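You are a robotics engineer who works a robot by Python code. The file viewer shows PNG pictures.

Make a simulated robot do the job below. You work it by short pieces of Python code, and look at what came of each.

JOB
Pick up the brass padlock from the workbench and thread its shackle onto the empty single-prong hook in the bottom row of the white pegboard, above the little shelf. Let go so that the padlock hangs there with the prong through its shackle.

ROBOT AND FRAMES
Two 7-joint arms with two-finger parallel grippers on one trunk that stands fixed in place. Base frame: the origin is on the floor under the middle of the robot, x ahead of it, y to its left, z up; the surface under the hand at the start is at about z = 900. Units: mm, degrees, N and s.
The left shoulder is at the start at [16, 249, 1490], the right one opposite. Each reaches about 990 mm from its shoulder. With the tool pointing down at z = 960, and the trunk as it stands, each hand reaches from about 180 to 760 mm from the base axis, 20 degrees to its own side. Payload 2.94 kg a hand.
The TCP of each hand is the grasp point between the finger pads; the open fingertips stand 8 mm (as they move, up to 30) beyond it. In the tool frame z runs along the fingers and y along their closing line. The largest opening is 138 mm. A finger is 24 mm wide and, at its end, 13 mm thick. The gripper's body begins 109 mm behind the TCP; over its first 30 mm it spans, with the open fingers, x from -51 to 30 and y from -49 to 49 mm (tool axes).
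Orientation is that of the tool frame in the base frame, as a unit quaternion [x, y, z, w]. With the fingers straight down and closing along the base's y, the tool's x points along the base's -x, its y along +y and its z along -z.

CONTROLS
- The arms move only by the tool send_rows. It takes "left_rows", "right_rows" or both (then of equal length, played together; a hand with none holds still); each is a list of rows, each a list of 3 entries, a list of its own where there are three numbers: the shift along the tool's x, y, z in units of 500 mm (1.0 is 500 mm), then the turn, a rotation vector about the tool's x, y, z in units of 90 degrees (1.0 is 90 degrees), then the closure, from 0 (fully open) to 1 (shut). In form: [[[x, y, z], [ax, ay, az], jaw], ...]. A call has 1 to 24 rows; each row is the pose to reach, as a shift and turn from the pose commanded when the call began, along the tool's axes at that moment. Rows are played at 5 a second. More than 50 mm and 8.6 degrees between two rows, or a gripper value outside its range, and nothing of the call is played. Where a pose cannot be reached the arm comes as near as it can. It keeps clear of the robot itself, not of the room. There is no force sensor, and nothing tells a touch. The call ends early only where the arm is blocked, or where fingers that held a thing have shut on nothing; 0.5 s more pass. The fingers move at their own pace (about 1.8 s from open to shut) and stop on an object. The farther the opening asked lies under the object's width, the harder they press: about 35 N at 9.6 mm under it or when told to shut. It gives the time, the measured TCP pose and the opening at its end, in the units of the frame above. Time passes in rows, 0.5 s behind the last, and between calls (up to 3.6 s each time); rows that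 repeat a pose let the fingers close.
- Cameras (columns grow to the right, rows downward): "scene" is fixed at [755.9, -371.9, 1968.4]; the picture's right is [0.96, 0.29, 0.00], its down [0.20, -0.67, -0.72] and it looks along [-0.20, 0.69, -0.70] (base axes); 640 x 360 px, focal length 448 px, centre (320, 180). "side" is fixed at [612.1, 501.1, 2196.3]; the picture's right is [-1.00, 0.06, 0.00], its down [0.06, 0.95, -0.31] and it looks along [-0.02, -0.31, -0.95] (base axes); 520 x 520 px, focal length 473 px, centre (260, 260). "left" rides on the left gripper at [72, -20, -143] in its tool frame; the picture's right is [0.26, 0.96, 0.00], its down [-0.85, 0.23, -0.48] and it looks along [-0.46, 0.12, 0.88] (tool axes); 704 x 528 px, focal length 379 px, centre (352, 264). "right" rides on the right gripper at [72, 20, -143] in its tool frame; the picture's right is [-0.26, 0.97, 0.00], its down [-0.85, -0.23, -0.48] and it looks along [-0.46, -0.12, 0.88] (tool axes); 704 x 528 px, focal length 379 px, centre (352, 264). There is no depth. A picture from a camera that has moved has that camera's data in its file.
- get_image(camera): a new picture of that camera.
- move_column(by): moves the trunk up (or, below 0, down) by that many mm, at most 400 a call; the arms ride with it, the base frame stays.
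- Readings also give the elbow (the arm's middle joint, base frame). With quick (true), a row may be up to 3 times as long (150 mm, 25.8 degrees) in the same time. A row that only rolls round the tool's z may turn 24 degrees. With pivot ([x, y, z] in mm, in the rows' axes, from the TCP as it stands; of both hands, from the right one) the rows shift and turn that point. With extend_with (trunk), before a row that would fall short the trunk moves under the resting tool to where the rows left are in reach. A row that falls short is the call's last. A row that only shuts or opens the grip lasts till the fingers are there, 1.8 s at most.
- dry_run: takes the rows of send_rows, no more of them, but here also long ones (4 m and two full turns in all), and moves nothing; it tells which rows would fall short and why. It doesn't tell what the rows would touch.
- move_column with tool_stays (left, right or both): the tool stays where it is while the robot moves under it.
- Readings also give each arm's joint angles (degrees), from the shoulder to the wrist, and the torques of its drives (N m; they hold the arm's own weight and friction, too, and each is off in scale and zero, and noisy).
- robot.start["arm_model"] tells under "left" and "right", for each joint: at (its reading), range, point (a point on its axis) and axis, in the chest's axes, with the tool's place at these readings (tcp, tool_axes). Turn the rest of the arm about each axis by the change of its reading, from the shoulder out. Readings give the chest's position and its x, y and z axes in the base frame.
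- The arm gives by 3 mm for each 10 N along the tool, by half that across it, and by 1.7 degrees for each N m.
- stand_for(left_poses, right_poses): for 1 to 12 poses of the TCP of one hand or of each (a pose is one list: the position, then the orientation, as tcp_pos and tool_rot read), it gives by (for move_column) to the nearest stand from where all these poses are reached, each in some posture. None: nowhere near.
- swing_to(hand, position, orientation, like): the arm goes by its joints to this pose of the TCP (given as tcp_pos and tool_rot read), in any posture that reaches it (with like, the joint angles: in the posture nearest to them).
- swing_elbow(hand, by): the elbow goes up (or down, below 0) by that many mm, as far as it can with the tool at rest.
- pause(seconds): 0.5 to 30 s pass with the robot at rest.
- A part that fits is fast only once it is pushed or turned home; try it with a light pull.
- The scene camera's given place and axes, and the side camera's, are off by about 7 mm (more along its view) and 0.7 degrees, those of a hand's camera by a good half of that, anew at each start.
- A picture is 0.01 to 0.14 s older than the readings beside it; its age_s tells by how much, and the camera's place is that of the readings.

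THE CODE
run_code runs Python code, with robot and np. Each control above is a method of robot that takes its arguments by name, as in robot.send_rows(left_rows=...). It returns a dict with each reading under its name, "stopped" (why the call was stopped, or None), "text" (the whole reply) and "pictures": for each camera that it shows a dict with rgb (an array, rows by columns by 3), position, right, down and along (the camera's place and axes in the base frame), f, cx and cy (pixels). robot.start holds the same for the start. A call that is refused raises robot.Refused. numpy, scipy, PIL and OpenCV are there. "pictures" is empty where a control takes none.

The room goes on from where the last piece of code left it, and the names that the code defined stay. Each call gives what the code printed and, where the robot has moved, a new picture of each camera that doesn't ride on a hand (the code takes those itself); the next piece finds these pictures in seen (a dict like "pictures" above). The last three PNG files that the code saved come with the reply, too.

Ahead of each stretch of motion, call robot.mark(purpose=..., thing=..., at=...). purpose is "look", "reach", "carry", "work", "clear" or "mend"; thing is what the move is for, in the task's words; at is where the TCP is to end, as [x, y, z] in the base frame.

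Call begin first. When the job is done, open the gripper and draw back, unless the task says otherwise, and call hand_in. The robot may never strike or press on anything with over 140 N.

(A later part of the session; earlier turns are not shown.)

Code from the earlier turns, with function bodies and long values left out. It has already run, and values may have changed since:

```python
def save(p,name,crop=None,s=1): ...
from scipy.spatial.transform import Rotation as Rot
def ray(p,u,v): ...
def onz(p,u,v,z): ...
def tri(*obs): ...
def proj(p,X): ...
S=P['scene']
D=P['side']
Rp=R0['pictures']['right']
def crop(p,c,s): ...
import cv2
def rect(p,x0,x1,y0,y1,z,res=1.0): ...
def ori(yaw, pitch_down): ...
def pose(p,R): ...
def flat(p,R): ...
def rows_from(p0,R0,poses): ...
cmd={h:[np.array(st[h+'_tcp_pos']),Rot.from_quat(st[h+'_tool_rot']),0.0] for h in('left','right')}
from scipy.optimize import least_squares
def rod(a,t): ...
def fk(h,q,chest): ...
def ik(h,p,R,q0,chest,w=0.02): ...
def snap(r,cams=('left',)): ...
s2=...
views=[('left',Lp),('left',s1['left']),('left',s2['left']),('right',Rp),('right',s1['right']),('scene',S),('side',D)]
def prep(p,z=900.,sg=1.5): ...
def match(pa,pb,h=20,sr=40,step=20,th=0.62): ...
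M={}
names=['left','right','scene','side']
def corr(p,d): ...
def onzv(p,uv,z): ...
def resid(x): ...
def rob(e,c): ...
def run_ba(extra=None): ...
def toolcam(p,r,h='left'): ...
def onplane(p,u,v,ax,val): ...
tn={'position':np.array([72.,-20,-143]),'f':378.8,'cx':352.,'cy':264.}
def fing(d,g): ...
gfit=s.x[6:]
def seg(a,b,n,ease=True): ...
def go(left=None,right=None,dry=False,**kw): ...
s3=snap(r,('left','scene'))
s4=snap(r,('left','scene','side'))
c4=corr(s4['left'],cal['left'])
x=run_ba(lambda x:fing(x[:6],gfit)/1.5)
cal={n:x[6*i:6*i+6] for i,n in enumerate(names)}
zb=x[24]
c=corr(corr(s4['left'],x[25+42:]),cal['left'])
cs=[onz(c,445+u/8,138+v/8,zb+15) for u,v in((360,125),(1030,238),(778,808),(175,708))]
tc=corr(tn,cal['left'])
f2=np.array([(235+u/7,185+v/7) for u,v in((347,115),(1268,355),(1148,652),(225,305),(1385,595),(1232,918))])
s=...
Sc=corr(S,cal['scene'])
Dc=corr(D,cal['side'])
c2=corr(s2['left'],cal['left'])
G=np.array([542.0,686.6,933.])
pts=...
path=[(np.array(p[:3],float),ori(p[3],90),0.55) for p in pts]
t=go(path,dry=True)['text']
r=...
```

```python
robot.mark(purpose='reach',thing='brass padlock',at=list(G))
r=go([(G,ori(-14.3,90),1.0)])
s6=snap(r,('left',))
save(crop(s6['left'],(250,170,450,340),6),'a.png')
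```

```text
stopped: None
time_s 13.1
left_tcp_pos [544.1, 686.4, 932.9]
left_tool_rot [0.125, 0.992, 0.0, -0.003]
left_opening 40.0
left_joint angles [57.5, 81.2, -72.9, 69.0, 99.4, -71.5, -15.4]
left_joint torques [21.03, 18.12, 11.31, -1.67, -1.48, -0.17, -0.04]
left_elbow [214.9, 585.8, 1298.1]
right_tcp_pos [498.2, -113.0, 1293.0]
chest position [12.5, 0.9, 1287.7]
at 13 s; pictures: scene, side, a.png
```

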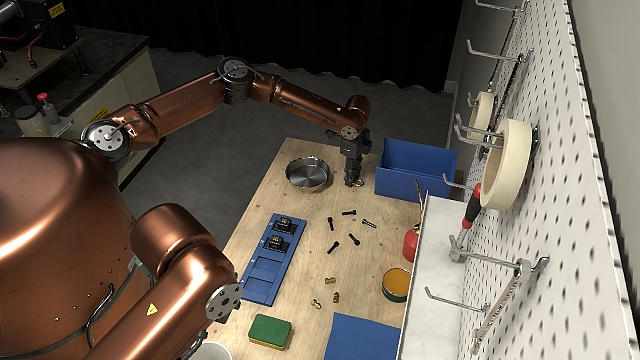

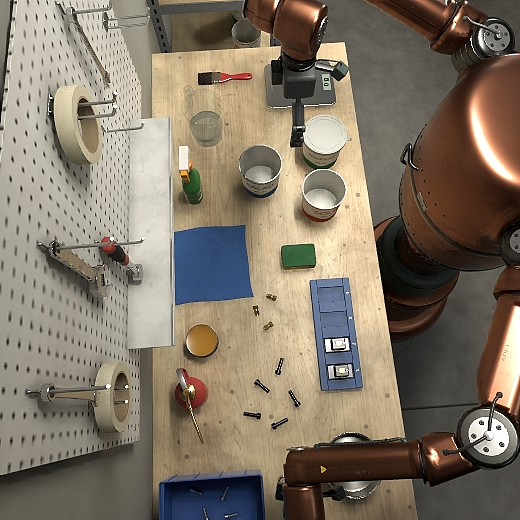

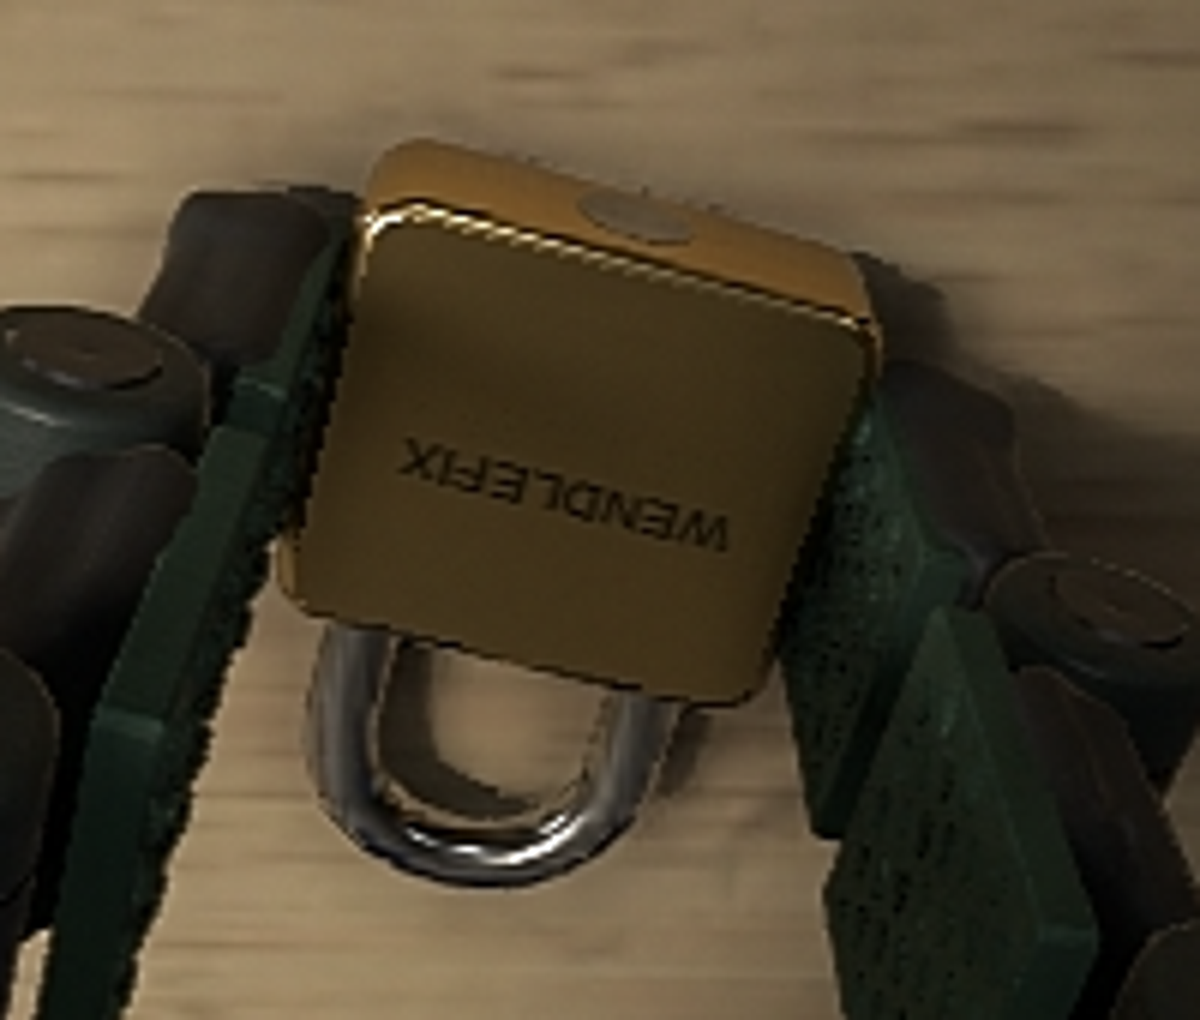

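```python
tc=corr(tn,cal['left'])
for nm,(u,v),z in [('outer top',(470,888),24),('inner top',(480,835),24),('leg L out',(310,690),24),('leg L in',(378,700),24),('leg R in',(597,740),24),('leg R out',(662,750),24),('body top edge',(505,662),16.5),('body bottom edge',(630,258),16.5),('keyhole',(635,215),24)]:
    print(nm,onplane(tc,250+u/6,170+v/6,2,z).round(1))
Rc=corr(Rp,cal['right'])
print('bench right corner',onz(Dc,862/2.5,107/2.5,zb))
print('rack can rim',tri((Dc,616/2.5,80/2.5),(Rc,765-704,209)))
print('wrench hook tip',tri((Sc,1128/2.5,592/2.5),(Dc,277/2.5,3/2.5)),'tape hook',tri((Sc,1138/2.5,313/2.5),(Dc,288/2.5,233/2.5)),'ratchet hook',tri((Sc,1109/2.5,436/2.5),(Dc,360/2.5,597/2.5)))
from scipy.interpolate import CubicSpline, PchipInterpolator
H=np.array([-26.,0,24])   # shackle opening in the tool frame
def at_hole(p,pitch,yaw=0,j=1.0):
    R=ori(yaw,pitch);return (np.array(p,float)-R.apply(H),R,j)
end=at_hole([745,-15,1472],35)
print(end[0])
way=np.array([G,[541,685,1000],[540,640,1110],[570,480,1260],[625,240,1400],[675,60,1460],end[0]])
tt=np.r_[0,np.cumsum(np.linalg.norm(np.diff(way,axis=0),axis=1))];sp=PchipInterpolator(tt,way)
steps=np.array([14,28,40]+[48]*17+[44,36,24,10],float);ss=np.cumsum(steps)/steps.sum()*tt[-1]
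pit=PchipInterpolator(tt,[90,90,84,66,47,37,35]);yw=PchipInterpolator(tt,[-14.3,-14.3,-13,-9,-4,-1,0])
pathL=[(sp(s),ori(float(yw(s)),float(pit(s))),1.0) for s in ss]
print(np.linalg.norm(np.diff([G]+[p[0] for p in pathL],axis=0),axis=1).round(0))
pathR=seg(cmd['right'],([425,-290,1260],cmd['right'][1],0.),16);pathR+= [pathR[-1]]*8
print(go(pathL,pathR,dry=True)['text'])
```

```text
outer top [-43.6   2.6  24. ]
inner top [-38.    2.1  24. ]
leg L out [-27.6 -14.9  24. ]
leg L in [-27.   -9.3  24. ]
leg R in [-26.    9.3  24. ]
leg R out [-25.5  14.8  24. ]
body top edge [-16.3  -0.8  16.5]
body bottom edge [18.6 -0.5 16.5]
keyhole [19.3 -0.2 24. ]
bench right corner [ 247.30924773 -645.09134896  900.97199856]
rack can rim (array([  565.8, -1003.1,   601.4]), [4.1, 4.1])
wrench hook tip (array([ 792.7,  -88.9, 1640.7]), [0.5, 0.5]) tape hook (array([ 782.3,   76.1, 1643.3]), [0.4, 0.4]) ratchet hook (array([ 792. ,  214.4, 1438.9]), [0.6, 0.6])
[ 710.42736359  -15.         1464.46788132]
[14. 27. 38. 47. 47. 44. 45. 47. 48. 47. 45. 46. 46. 47. 46. 46. 46. 47.
 47. 46. 41. 34. 23. 10.]
every row is in reach
at 13 s; pictures: scene, side
```

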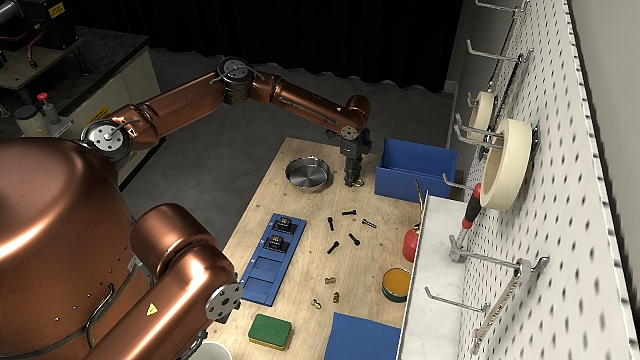

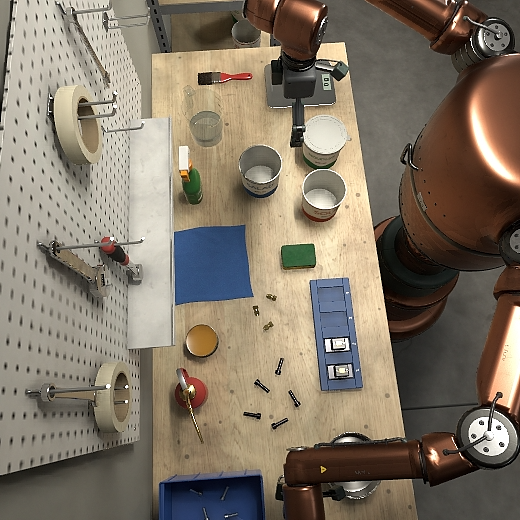

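```python
H=np.array([-27.,0,24])
end=at_hole([752,-15,1438],35)
way=np.array([G,[541,685,1000],[540,640,1110],[568,480,1250],[620,240,1375],[675,55,1426],end[0]])
tt=np.r_[0,np.cumsum(np.linalg.norm(np.diff(way,axis=0),axis=1))];sp=PchipInterpolator(tt,way)
ss=np.cumsum(steps)/steps.sum()*tt[-1]
pit=PchipInterpolator(tt,[90,90,84,66,47,37,35]);yw=PchipInterpolator(tt,[-14.3,-14.3,-13,-9,-4,-1,0])
pathL=[(sp(s),ori(float(yw(s)),float(pit(s))),1.0) for s in ss]
t=go(pathL,pathR,dry=True)['text'];print(t)
if 'fall short' not in t:
    robot.mark(purpose='carry',thing='brass padlock',at=list(map(float,end[0])))
    r=go(pathL,pathR)
    s7=snap(r,('left','scene','side'))
    print(end[0],end[1].as_quat())
    save(s7['left'],'a.png',s=2)
    save(np.vstack([crop(s7['scene'],(340,245,510,335),8),crop(s7['side'],(80,80,250,170),8)]),'b.png')
```

```text
every row is in reach
stopped: None
time_s 18.5
left_tcp_pos [717.1, -16.8, 1428.6]
left_tool_rot [0.0, 0.887, 0.001, 0.462]
left_opening 40.0
left_joint angles [109.0, 38.1, -68.2, 94.1, 58.3, -88.8, 78.5]
left_joint torques [27.34, 7.94, 13.95, -3.18, -2.94, 0.3, -0.08]
left_elbow [392.4, 303.9, 1459.8]
right_tcp_pos [425.3, -290.5, 1259.1]
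chest position [12.3, 1.0, 1291.1]
[ 716.85378716  -15.         1429.64872928] [0.         0.88701083 0.         0.46174861]
at 18 s; pictures: scene, side, a.png, b.png
```

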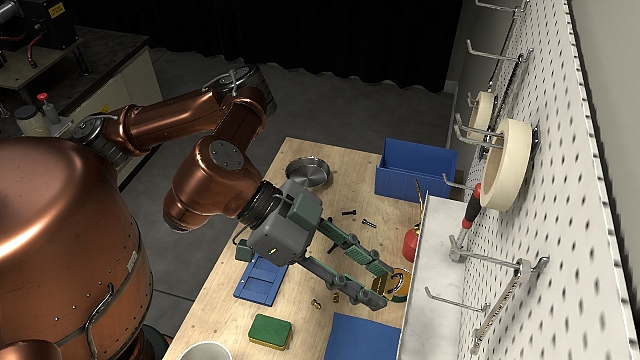

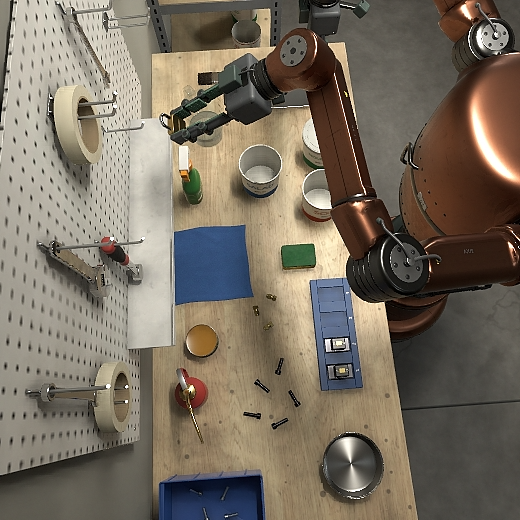

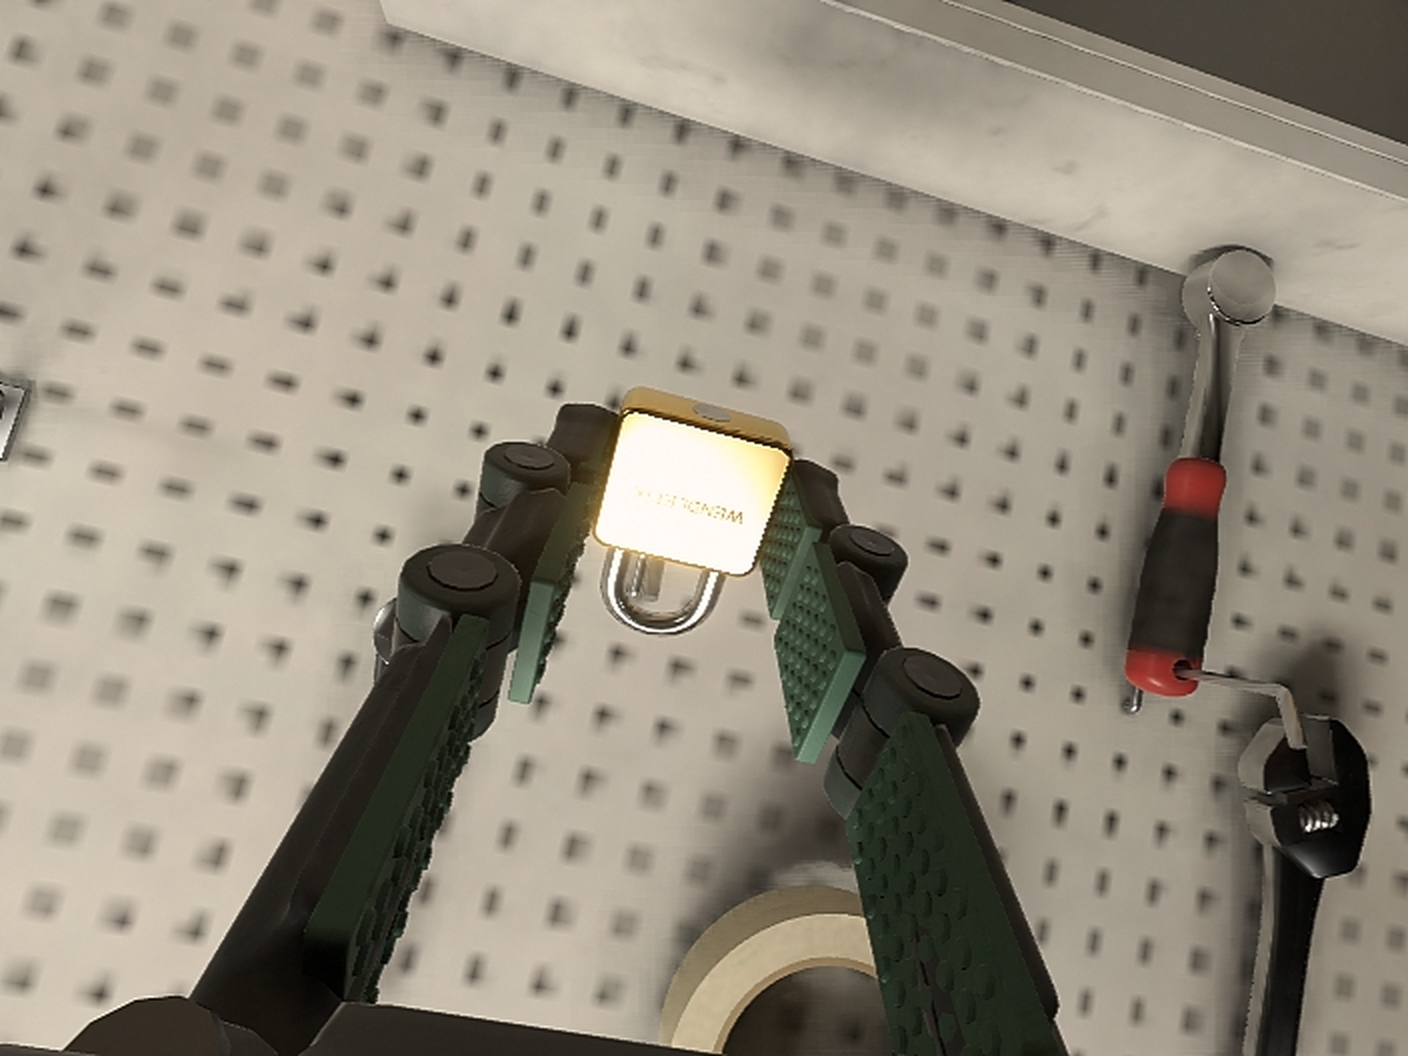

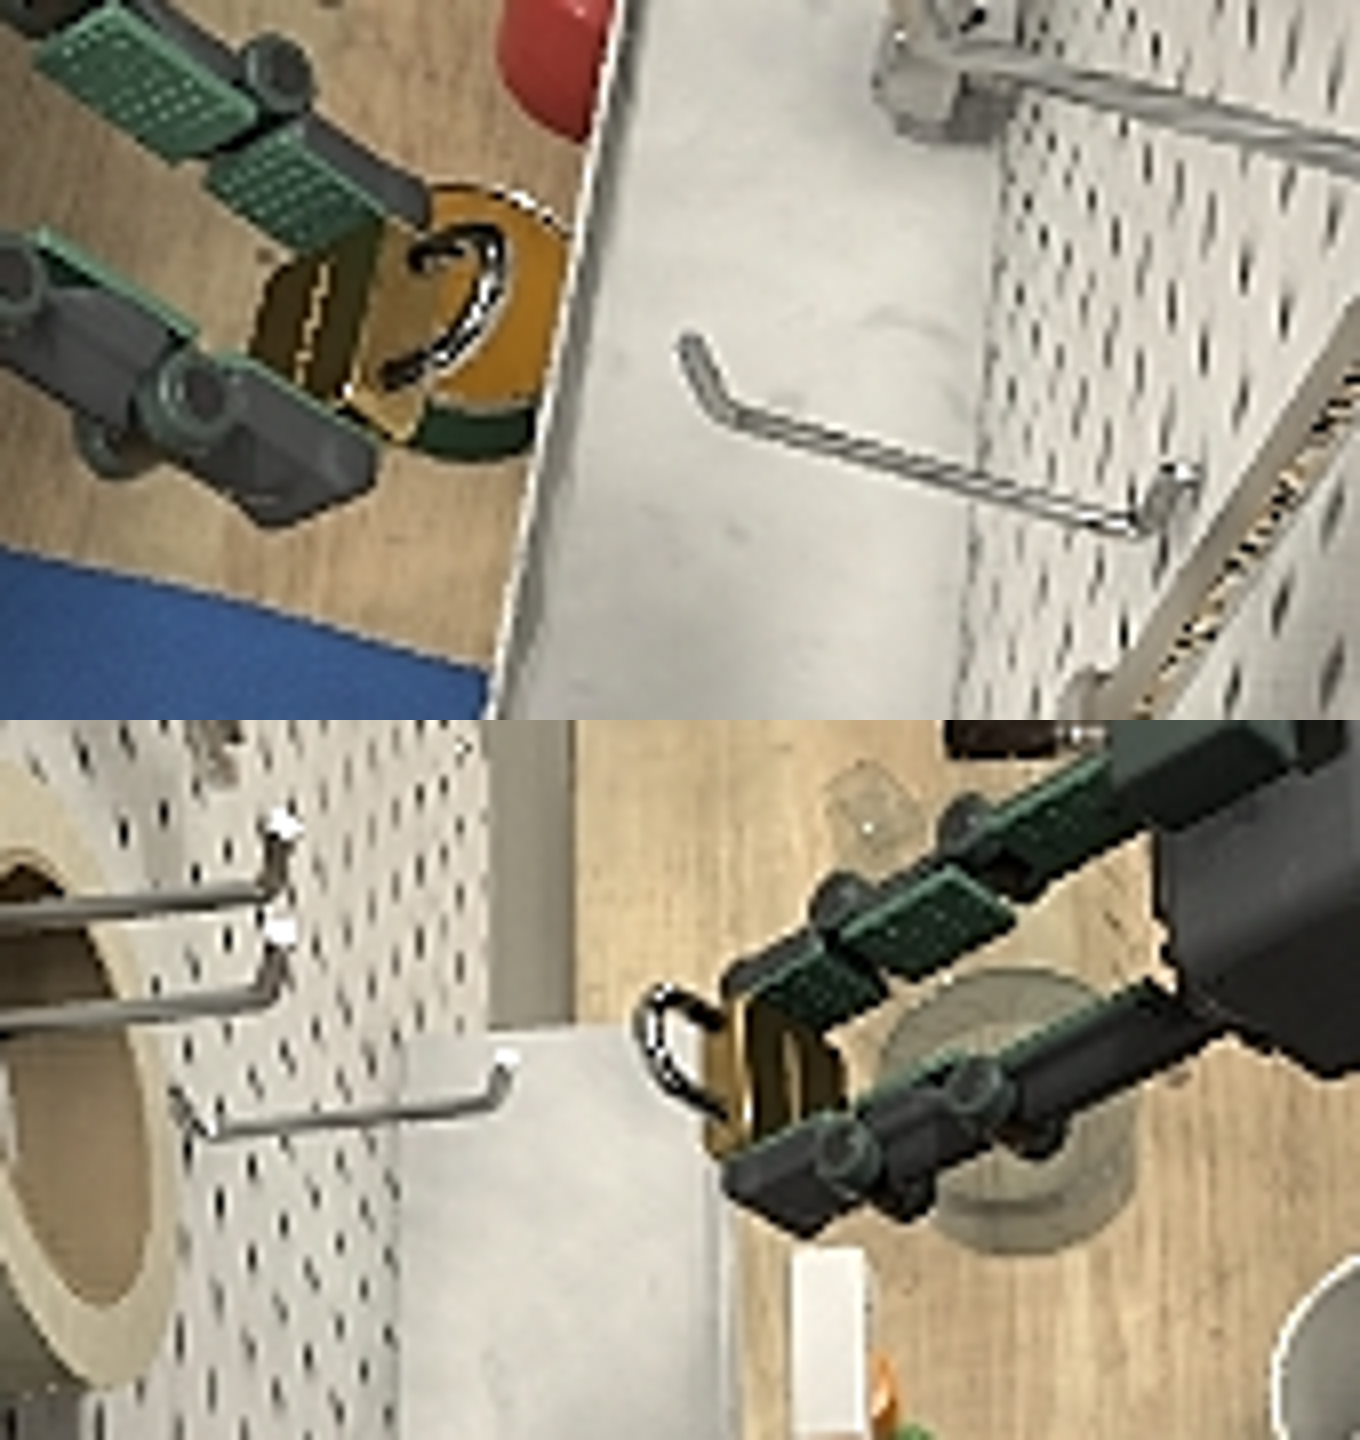

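```python
def shackle(r):
    a=np.linspace(0,np.pi,15)
    pts=[(-16.3,-12.1,24)]+[(-28.7-12.1*np.sin(t),-12.1*np.cos(t),24) for t in a]+[(-16.3,12.1,24)]
    top=[(-16.3,-20,16.5),(-16.3,20,16.5),(-16.3,20,31.5),(-16.3,-20,31.5),(-16.3,-20,16.5)]
    R=Rot.from_quat(r['left_tool_rot']);p=np.array(r['left_tcp_pos'])
    return [R.apply(pts)+p,R.apply(top)+p]
hook=np.array([(791.9,-14.6,1440.3),(800.8,-15.1,1422.2),(868.7,-14.4,1418.7)])
def over(p,name,c,s,lines):
    im=crop(p,c,s).copy();q=corr(p,cal[name])
    for l in lines:
        uv=(proj(q,l)-c[:2])*s
        cv2.polylines(im,[uv.round().astype(np.int32)],False,(255,0,0),1,cv2.LINE_AA)
    return im
ls=shackle(r)+[hook]
save(np.vstack([over(s7['scene'],'scene',(365,262,495,322),12,ls),over(s7['side'],'side',(90,95,220,155),12,ls)]),'a.png')
save(np.hstack([over(s7['left'],'left',(290,255,380,325),10,ls),crop(s7['left'],(290,255,380,325),10)]),'b.png')
c7=corr(s7['left'],cal['left'])
print('ratchet hook tip',tri((Sc,1109/2.5,436/2.5),(Dc,360/2.5,597/2.5),(c7,1298/2,746/2)))
```

```text
ratchet hook tip (array([ 792.3,  213.6, 1440.4]), [0.5, 1.7, 1.6])
at 18 s; pictures: a.png, b.png
```

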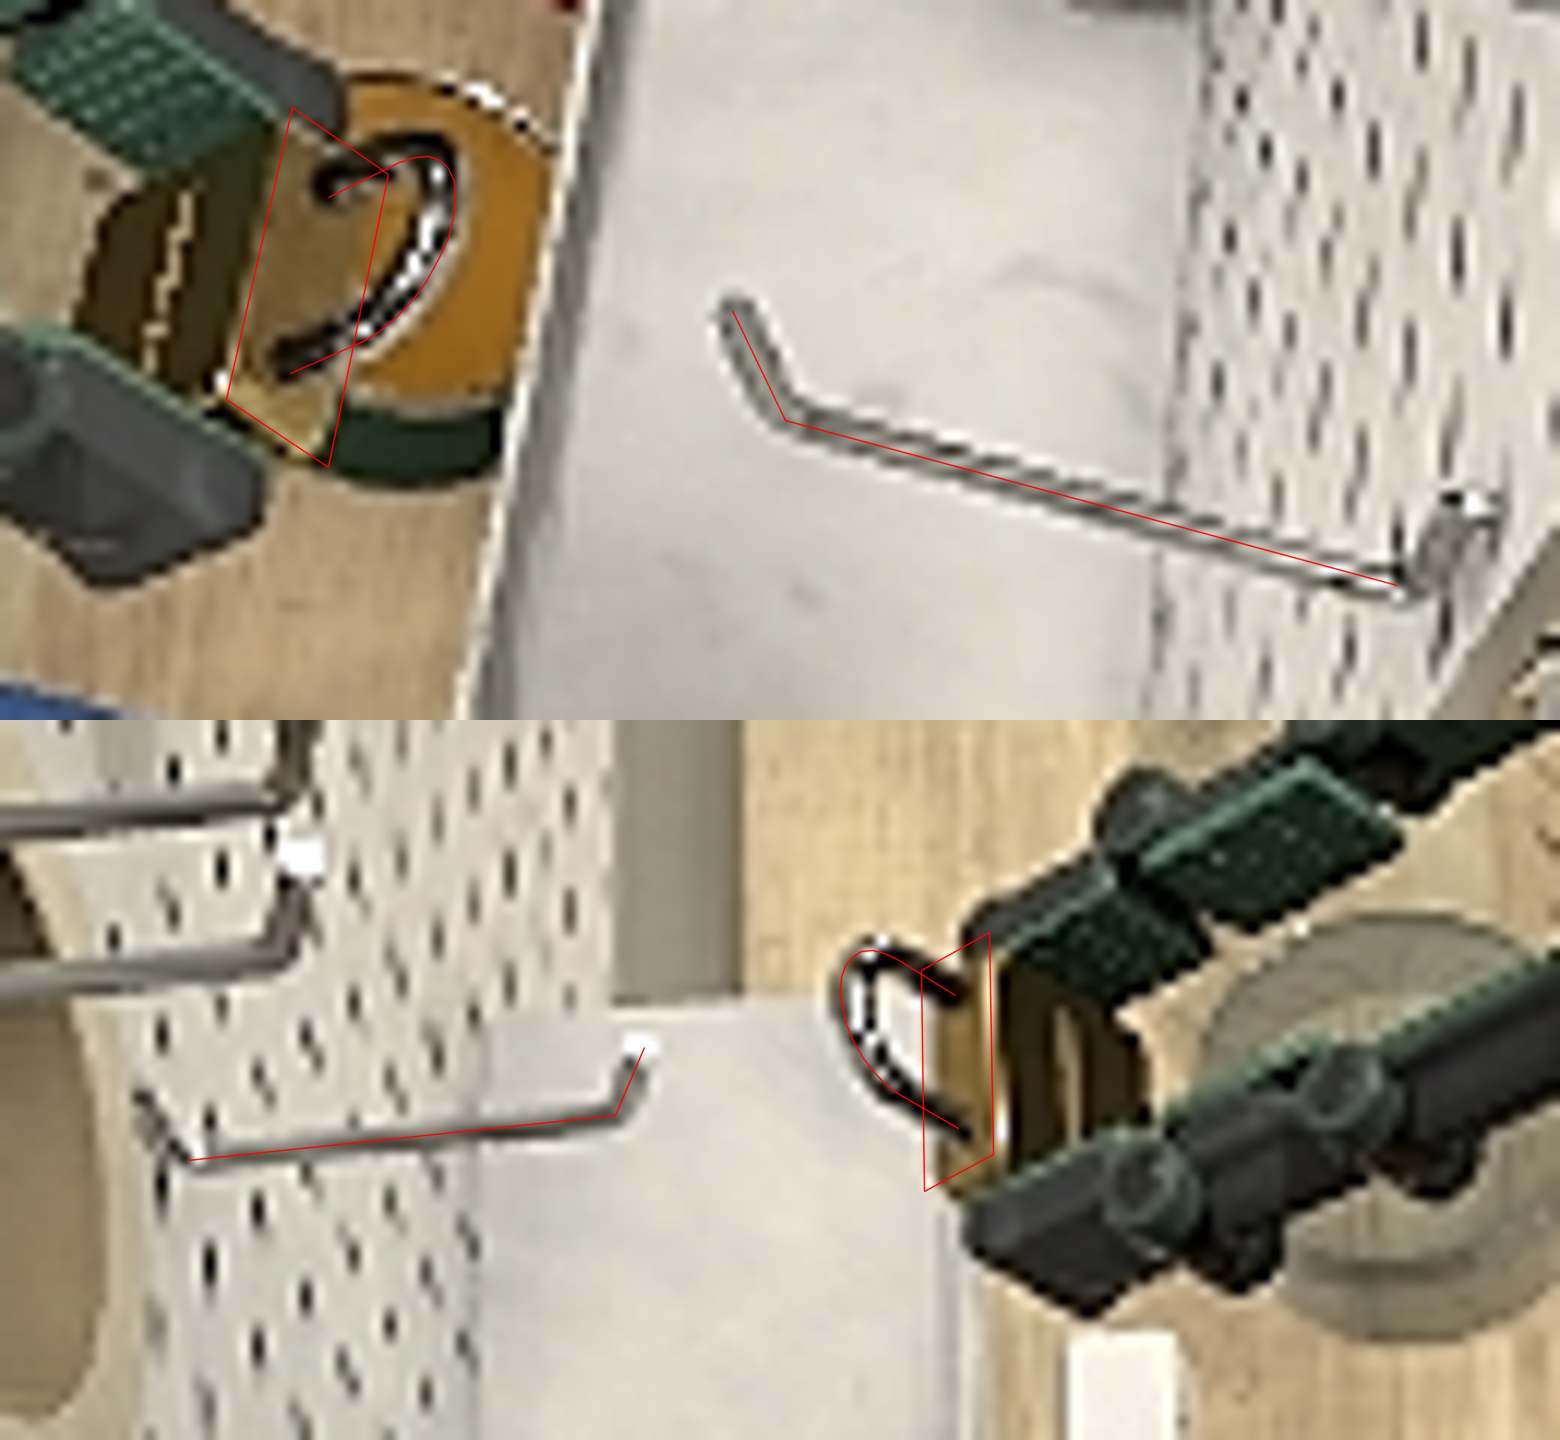

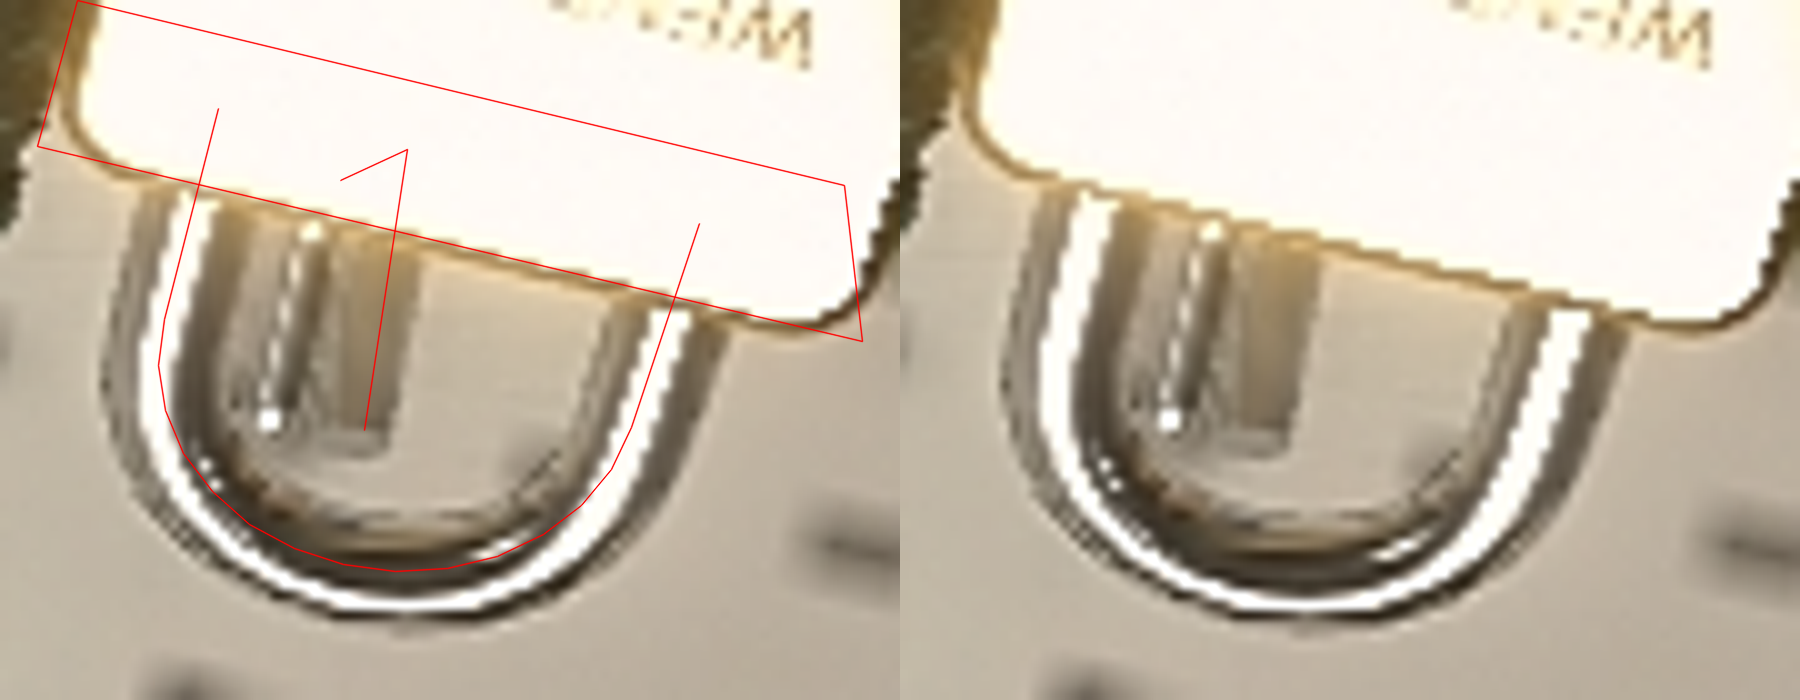

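```python
H=np.array([-26.5,0,22.8])
hook=np.array([(791.9,-14.9,1440.8),(800.8,-14.9,1422.5),(868.7,-14.6,1419.0)])
hp=np.vstack([np.linspace(hook[0],hook[1],40),np.linspace(hook[1],hook[2],140)])
def clear(p,R):
    q=R.inv().apply(hp-p)
    bar=np.hypot(q[:,0]+40.1,q[:,2]-22.8).min()-2.9-2.1
    dx=np.maximum(np.maximum(-15.9-q[:,0],q[:,0]-19),0);dz=np.maximum(np.maximum(15.5-q[:,2],q[:,2]-30.2),0)
    return round(bar,1),round(np.hypot(dx,dz).min()-2.1,1)
W=[(752,1438,35),(758,1440,35),(768,1442,35),(778,1443,35),(785,1442.5,35),(789.5,1440,35),(792,1436,35),(794,1431.5,35),(796,1427,35),(799,1423,34),(803,1421,30),(808,1420.3,24),(814,1420,17),(820,1419.7,10),(826,1419.3,4),(830,1418.5,1),(832,1416.5,0)]
for a,b in zip(W[:-1],W[1:]):
    print(b,[clear(*at_hole([w[0],-15,w[1]],w[2])[:2]) for w in (0.5*(np.array(a)+b),b)])
off=np.array([0,1.2,0.7])
thr=[at_hole(np.array([w[0],-14.9,w[1]])+off,w[2]) for w in W[1:]]
print(go(thr,dry=True)['text'])
```

```text
(758, 1440, 35) [(np.float64(25.6), np.float64(37.6)), (np.float64(23.1), np.float64(34.5))]
(768, 1442, 35) [(np.float64(19.0), np.float64(29.5)), (np.float64(15.3), np.float64(24.5))]
(778, 1443, 35) [(np.float64(12.0), np.float64(19.8)), (np.float64(9.7), np.float64(15.1))]
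(785, 1442.5, 35) [(np.float64(8.3), np.float64(12.1)), (np.float64(7.9), np.float64(9.0))]
(789.5, 1440, 35) [(np.float64(7.0), np.float64(7.6)), (np.float64(6.7), np.float64(6.1))]
(792, 1436, 35) [(np.float64(5.7), np.float64(5.8)), (np.float64(5.1), np.float64(5.6))]
(794, 1431.5, 35) [(np.float64(4.8), np.float64(5.7)), (np.float64(4.7), np.float64(5.8))]
(796, 1427, 35) [(np.float64(4.6), np.float64(6.4)), (np.float64(4.5), np.float64(7.6))]
(799, 1423, 34) [(np.float64(5.0), np.float64(8.3)), (np.float64(5.4), np.float64(9.1))]
(803, 1421, 30) [(np.float64(6.4), np.float64(8.8)), (np.float64(5.7), np.float64(8.7))]
(808, 1420.3, 24) [(np.float64(5.8), np.float64(8.0)), (np.float64(5.9), np.float64(7.6))]
(814, 1420, 17) [(np.float64(6.1), np.float64(7.6)), (np.float64(6.4), np.float64(8.2))]
(820, 1419.7, 10) [(np.float64(6.6), np.float64(8.8)), (np.float64(6.7), np.float64(9.3))]
(826, 1419.3, 4) [(np.float64(6.7), np.float64(9.8)), (np.float64(6.7), np.float64(10.3))]
(830, 1418.5, 1) [(np.float64(6.4), np.float64(10.6)), (np.float64(6.1), np.float64(10.7))]
(832, 1416.5, 0) [(np.float64(5.1), np.float64(11.6)), (np.float64(4.2), np.float64(12.5))]
every row is in reach
at 18 s; pictures: scene, side
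```

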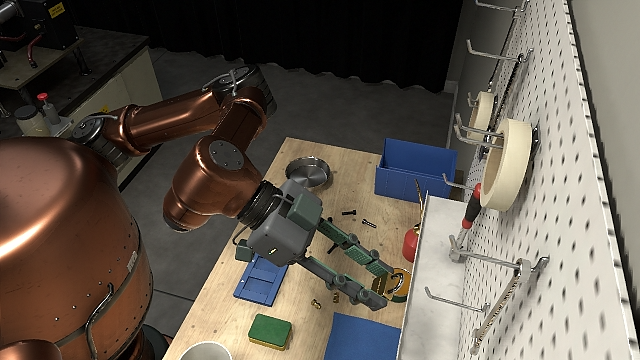

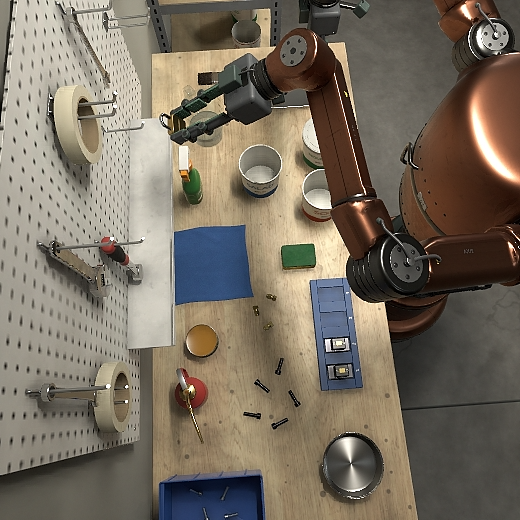

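```python
robot.mark(purpose='carry',thing='brass padlock onto the empty single-prong hook',at=list(map(float,thr[7][0])))
r=go(thr[:8])
def show(r,box=(385,262,515,332),box2=(80,95,210,165)):
    s=snap(r,('left','scene','side'))
    R=Rot.from_quat(r['left_tool_rot']);p=np.array(r['left_tcp_pos'])
    print('hole',(p+R.apply(H)).round(1),clear(p,R))
    save(np.vstack([crop(s['scene'],box,10),crop(s['side'],box2,10)]),'a.png')
    save(np.hstack([over(s['left'],'left',(270,220,400,370),6,[hook]),crop(s['left'],(270,220,400,370),6)]),'b.png')
    return s
s8=show(r)
```

```text
stopped: None
time_s 20.5
left_tcp_pos [762.6, -14.3, 1419.0]
left_tool_rot [0.0, 0.887, 0.0, 0.462]
left_opening 40.0
left_joint angles [108.3, 35.6, -70.0, 85.3, 57.1, -83.4, 73.9]
left_joint torques [28.66, 9.2, 13.45, -2.12, -2.93, 0.39, -0.06]
left_elbow [397.9, 291.1, 1452.0]
right_tcp_pos [425.5, -290.6, 1258.9]
chest position [12.6, 0.9, 1290.8]
hole [ 796.5  -14.3 1427.6] (np.float64(5.2), np.float64(6.8))
at 20 s; pictures: scene, side, a.png, b.png
```

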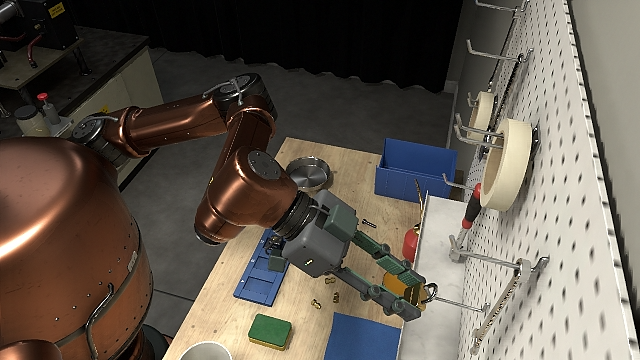

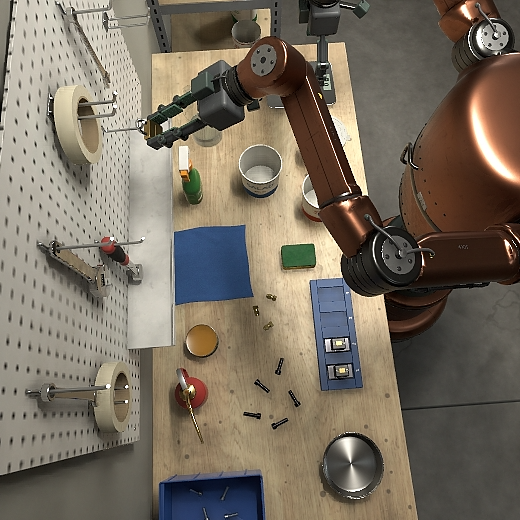

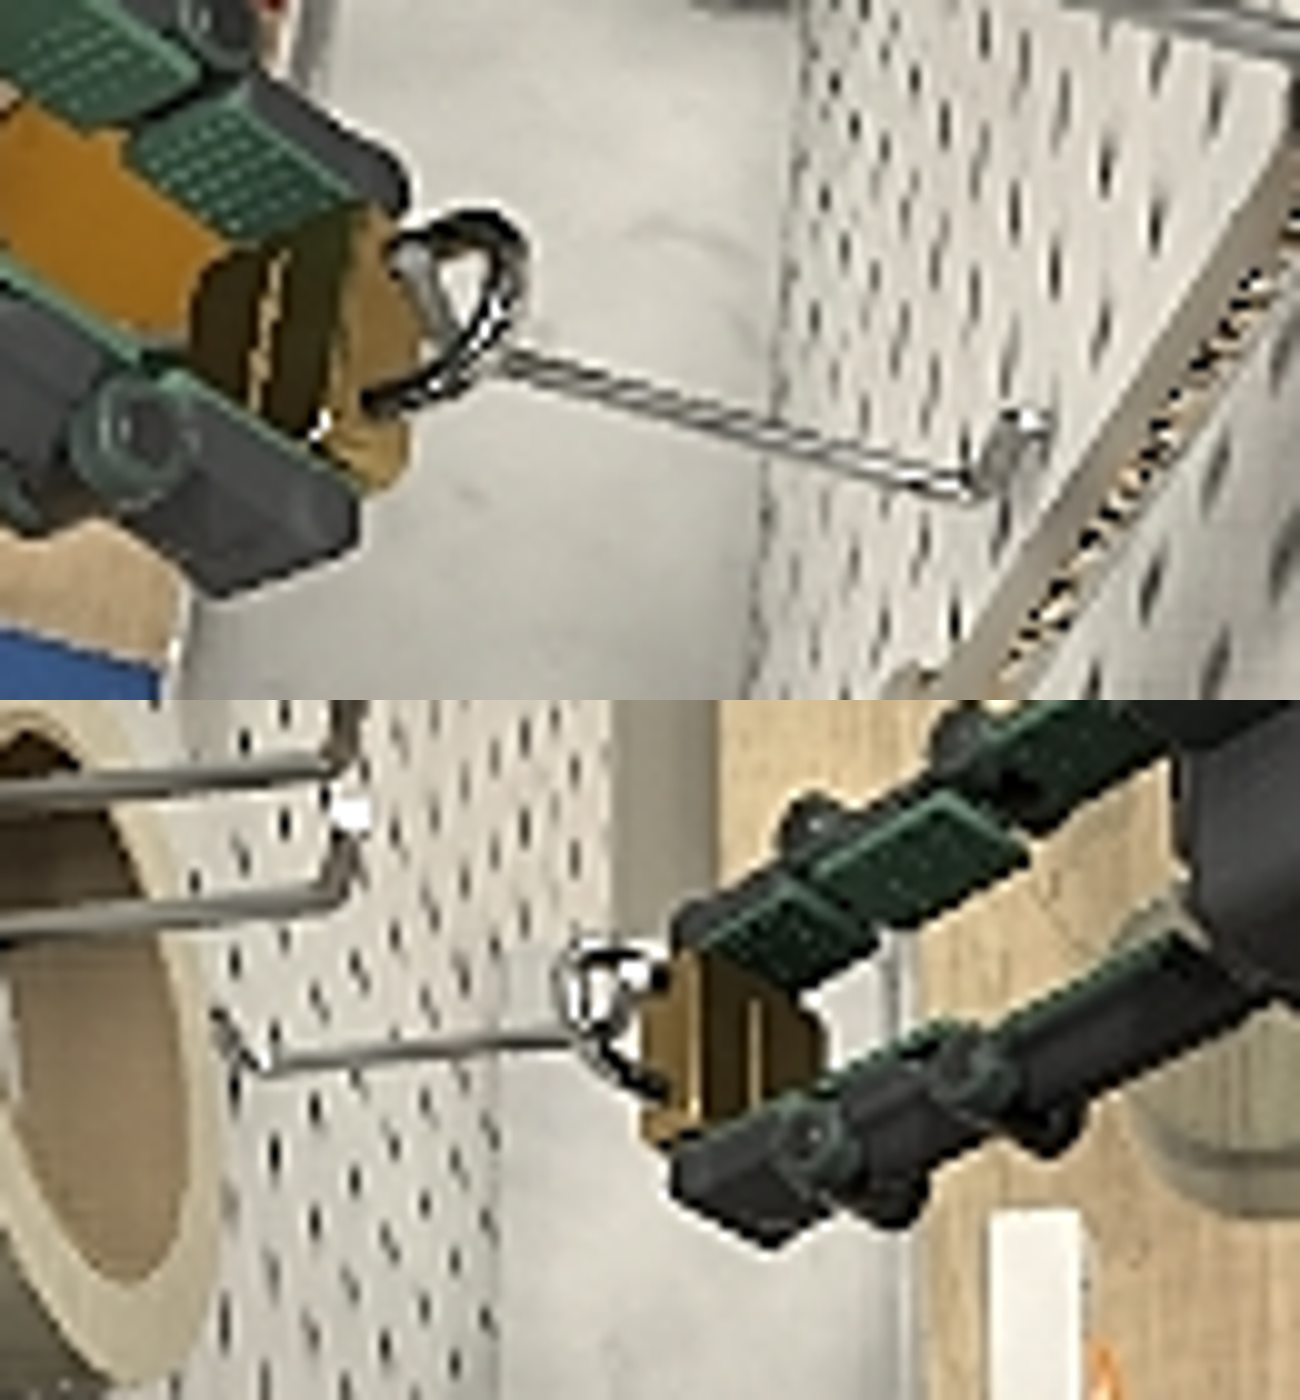

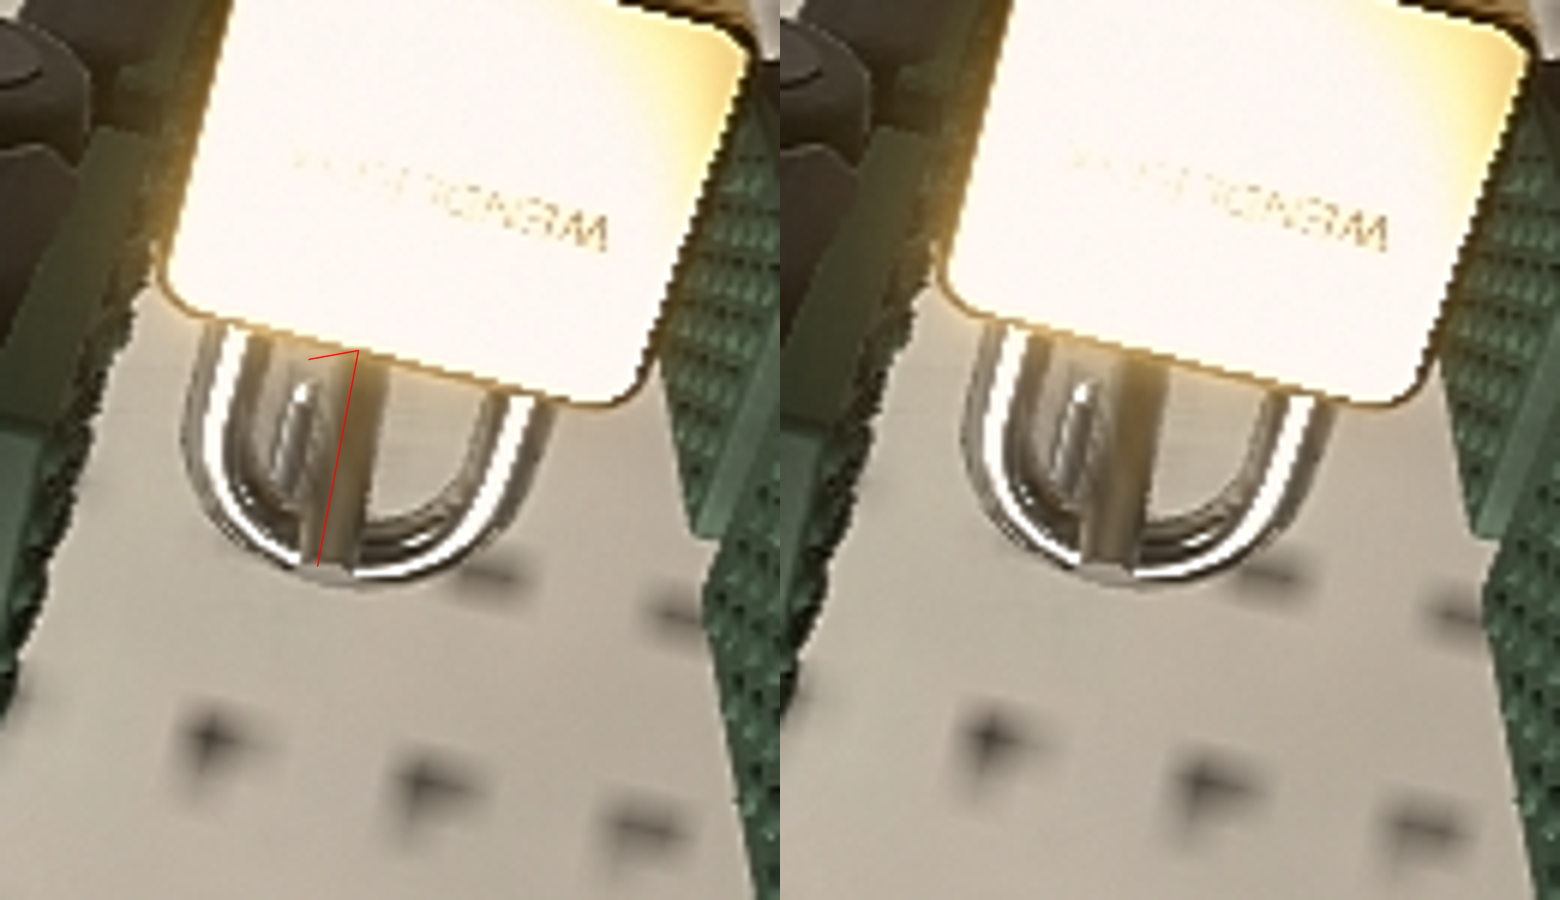

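```python
W2=[(799,1423,34),(803,1421.3,31),(807,1420.8,27),(811,1420.6,22.5),(815,1420.4,18),(819,1420.2,13.5),(823,1420,9),(827,1419.5,5),(830,1418,2),(832,1415.5,0.5),(832.5,1412.6,0)]
off=np.array([-0.3,0.9,0.2])
thr2=[at_hole(np.array([w[0],-14.7,w[1]])+off,w[2]) for w in W2]
t=go(thr2,dry=True)['text'];print(t)
if 'fall short' not in t:
    robot.mark(purpose='carry',thing='brass padlock onto the empty single-prong hook',at=list(map(float,thr2[-1][0])))
    r=go(thr2)
    s9=show(r,box=(385,275,515,345))
```

```text
every row is in reach
stopped: None
time_s 23.2
left_tcp_pos [808.4, -14.8, 1386.1]
left_tool_rot [0.001, 0.707, 0.0, 0.707]
left_opening 40.0
left_joint angles [96.4, 35.5, -83.3, 89.6, 7.0, -72.6, 98.4]
left_joint torques [30.52, 9.09, 15.16, -1.22, -2.2, -0.26, -0.04]
left_elbow [419.1, 314.6, 1367.9]
right_tcp_pos [425.4, -290.7, 1258.8]
chest position [12.0, -0.4, 1287.2]
hole [ 831.2  -14.9 1412.6] (np.float64(0.3), np.float64(16.4))
at 23 s; pictures: scene, side, a.png, b.png
```

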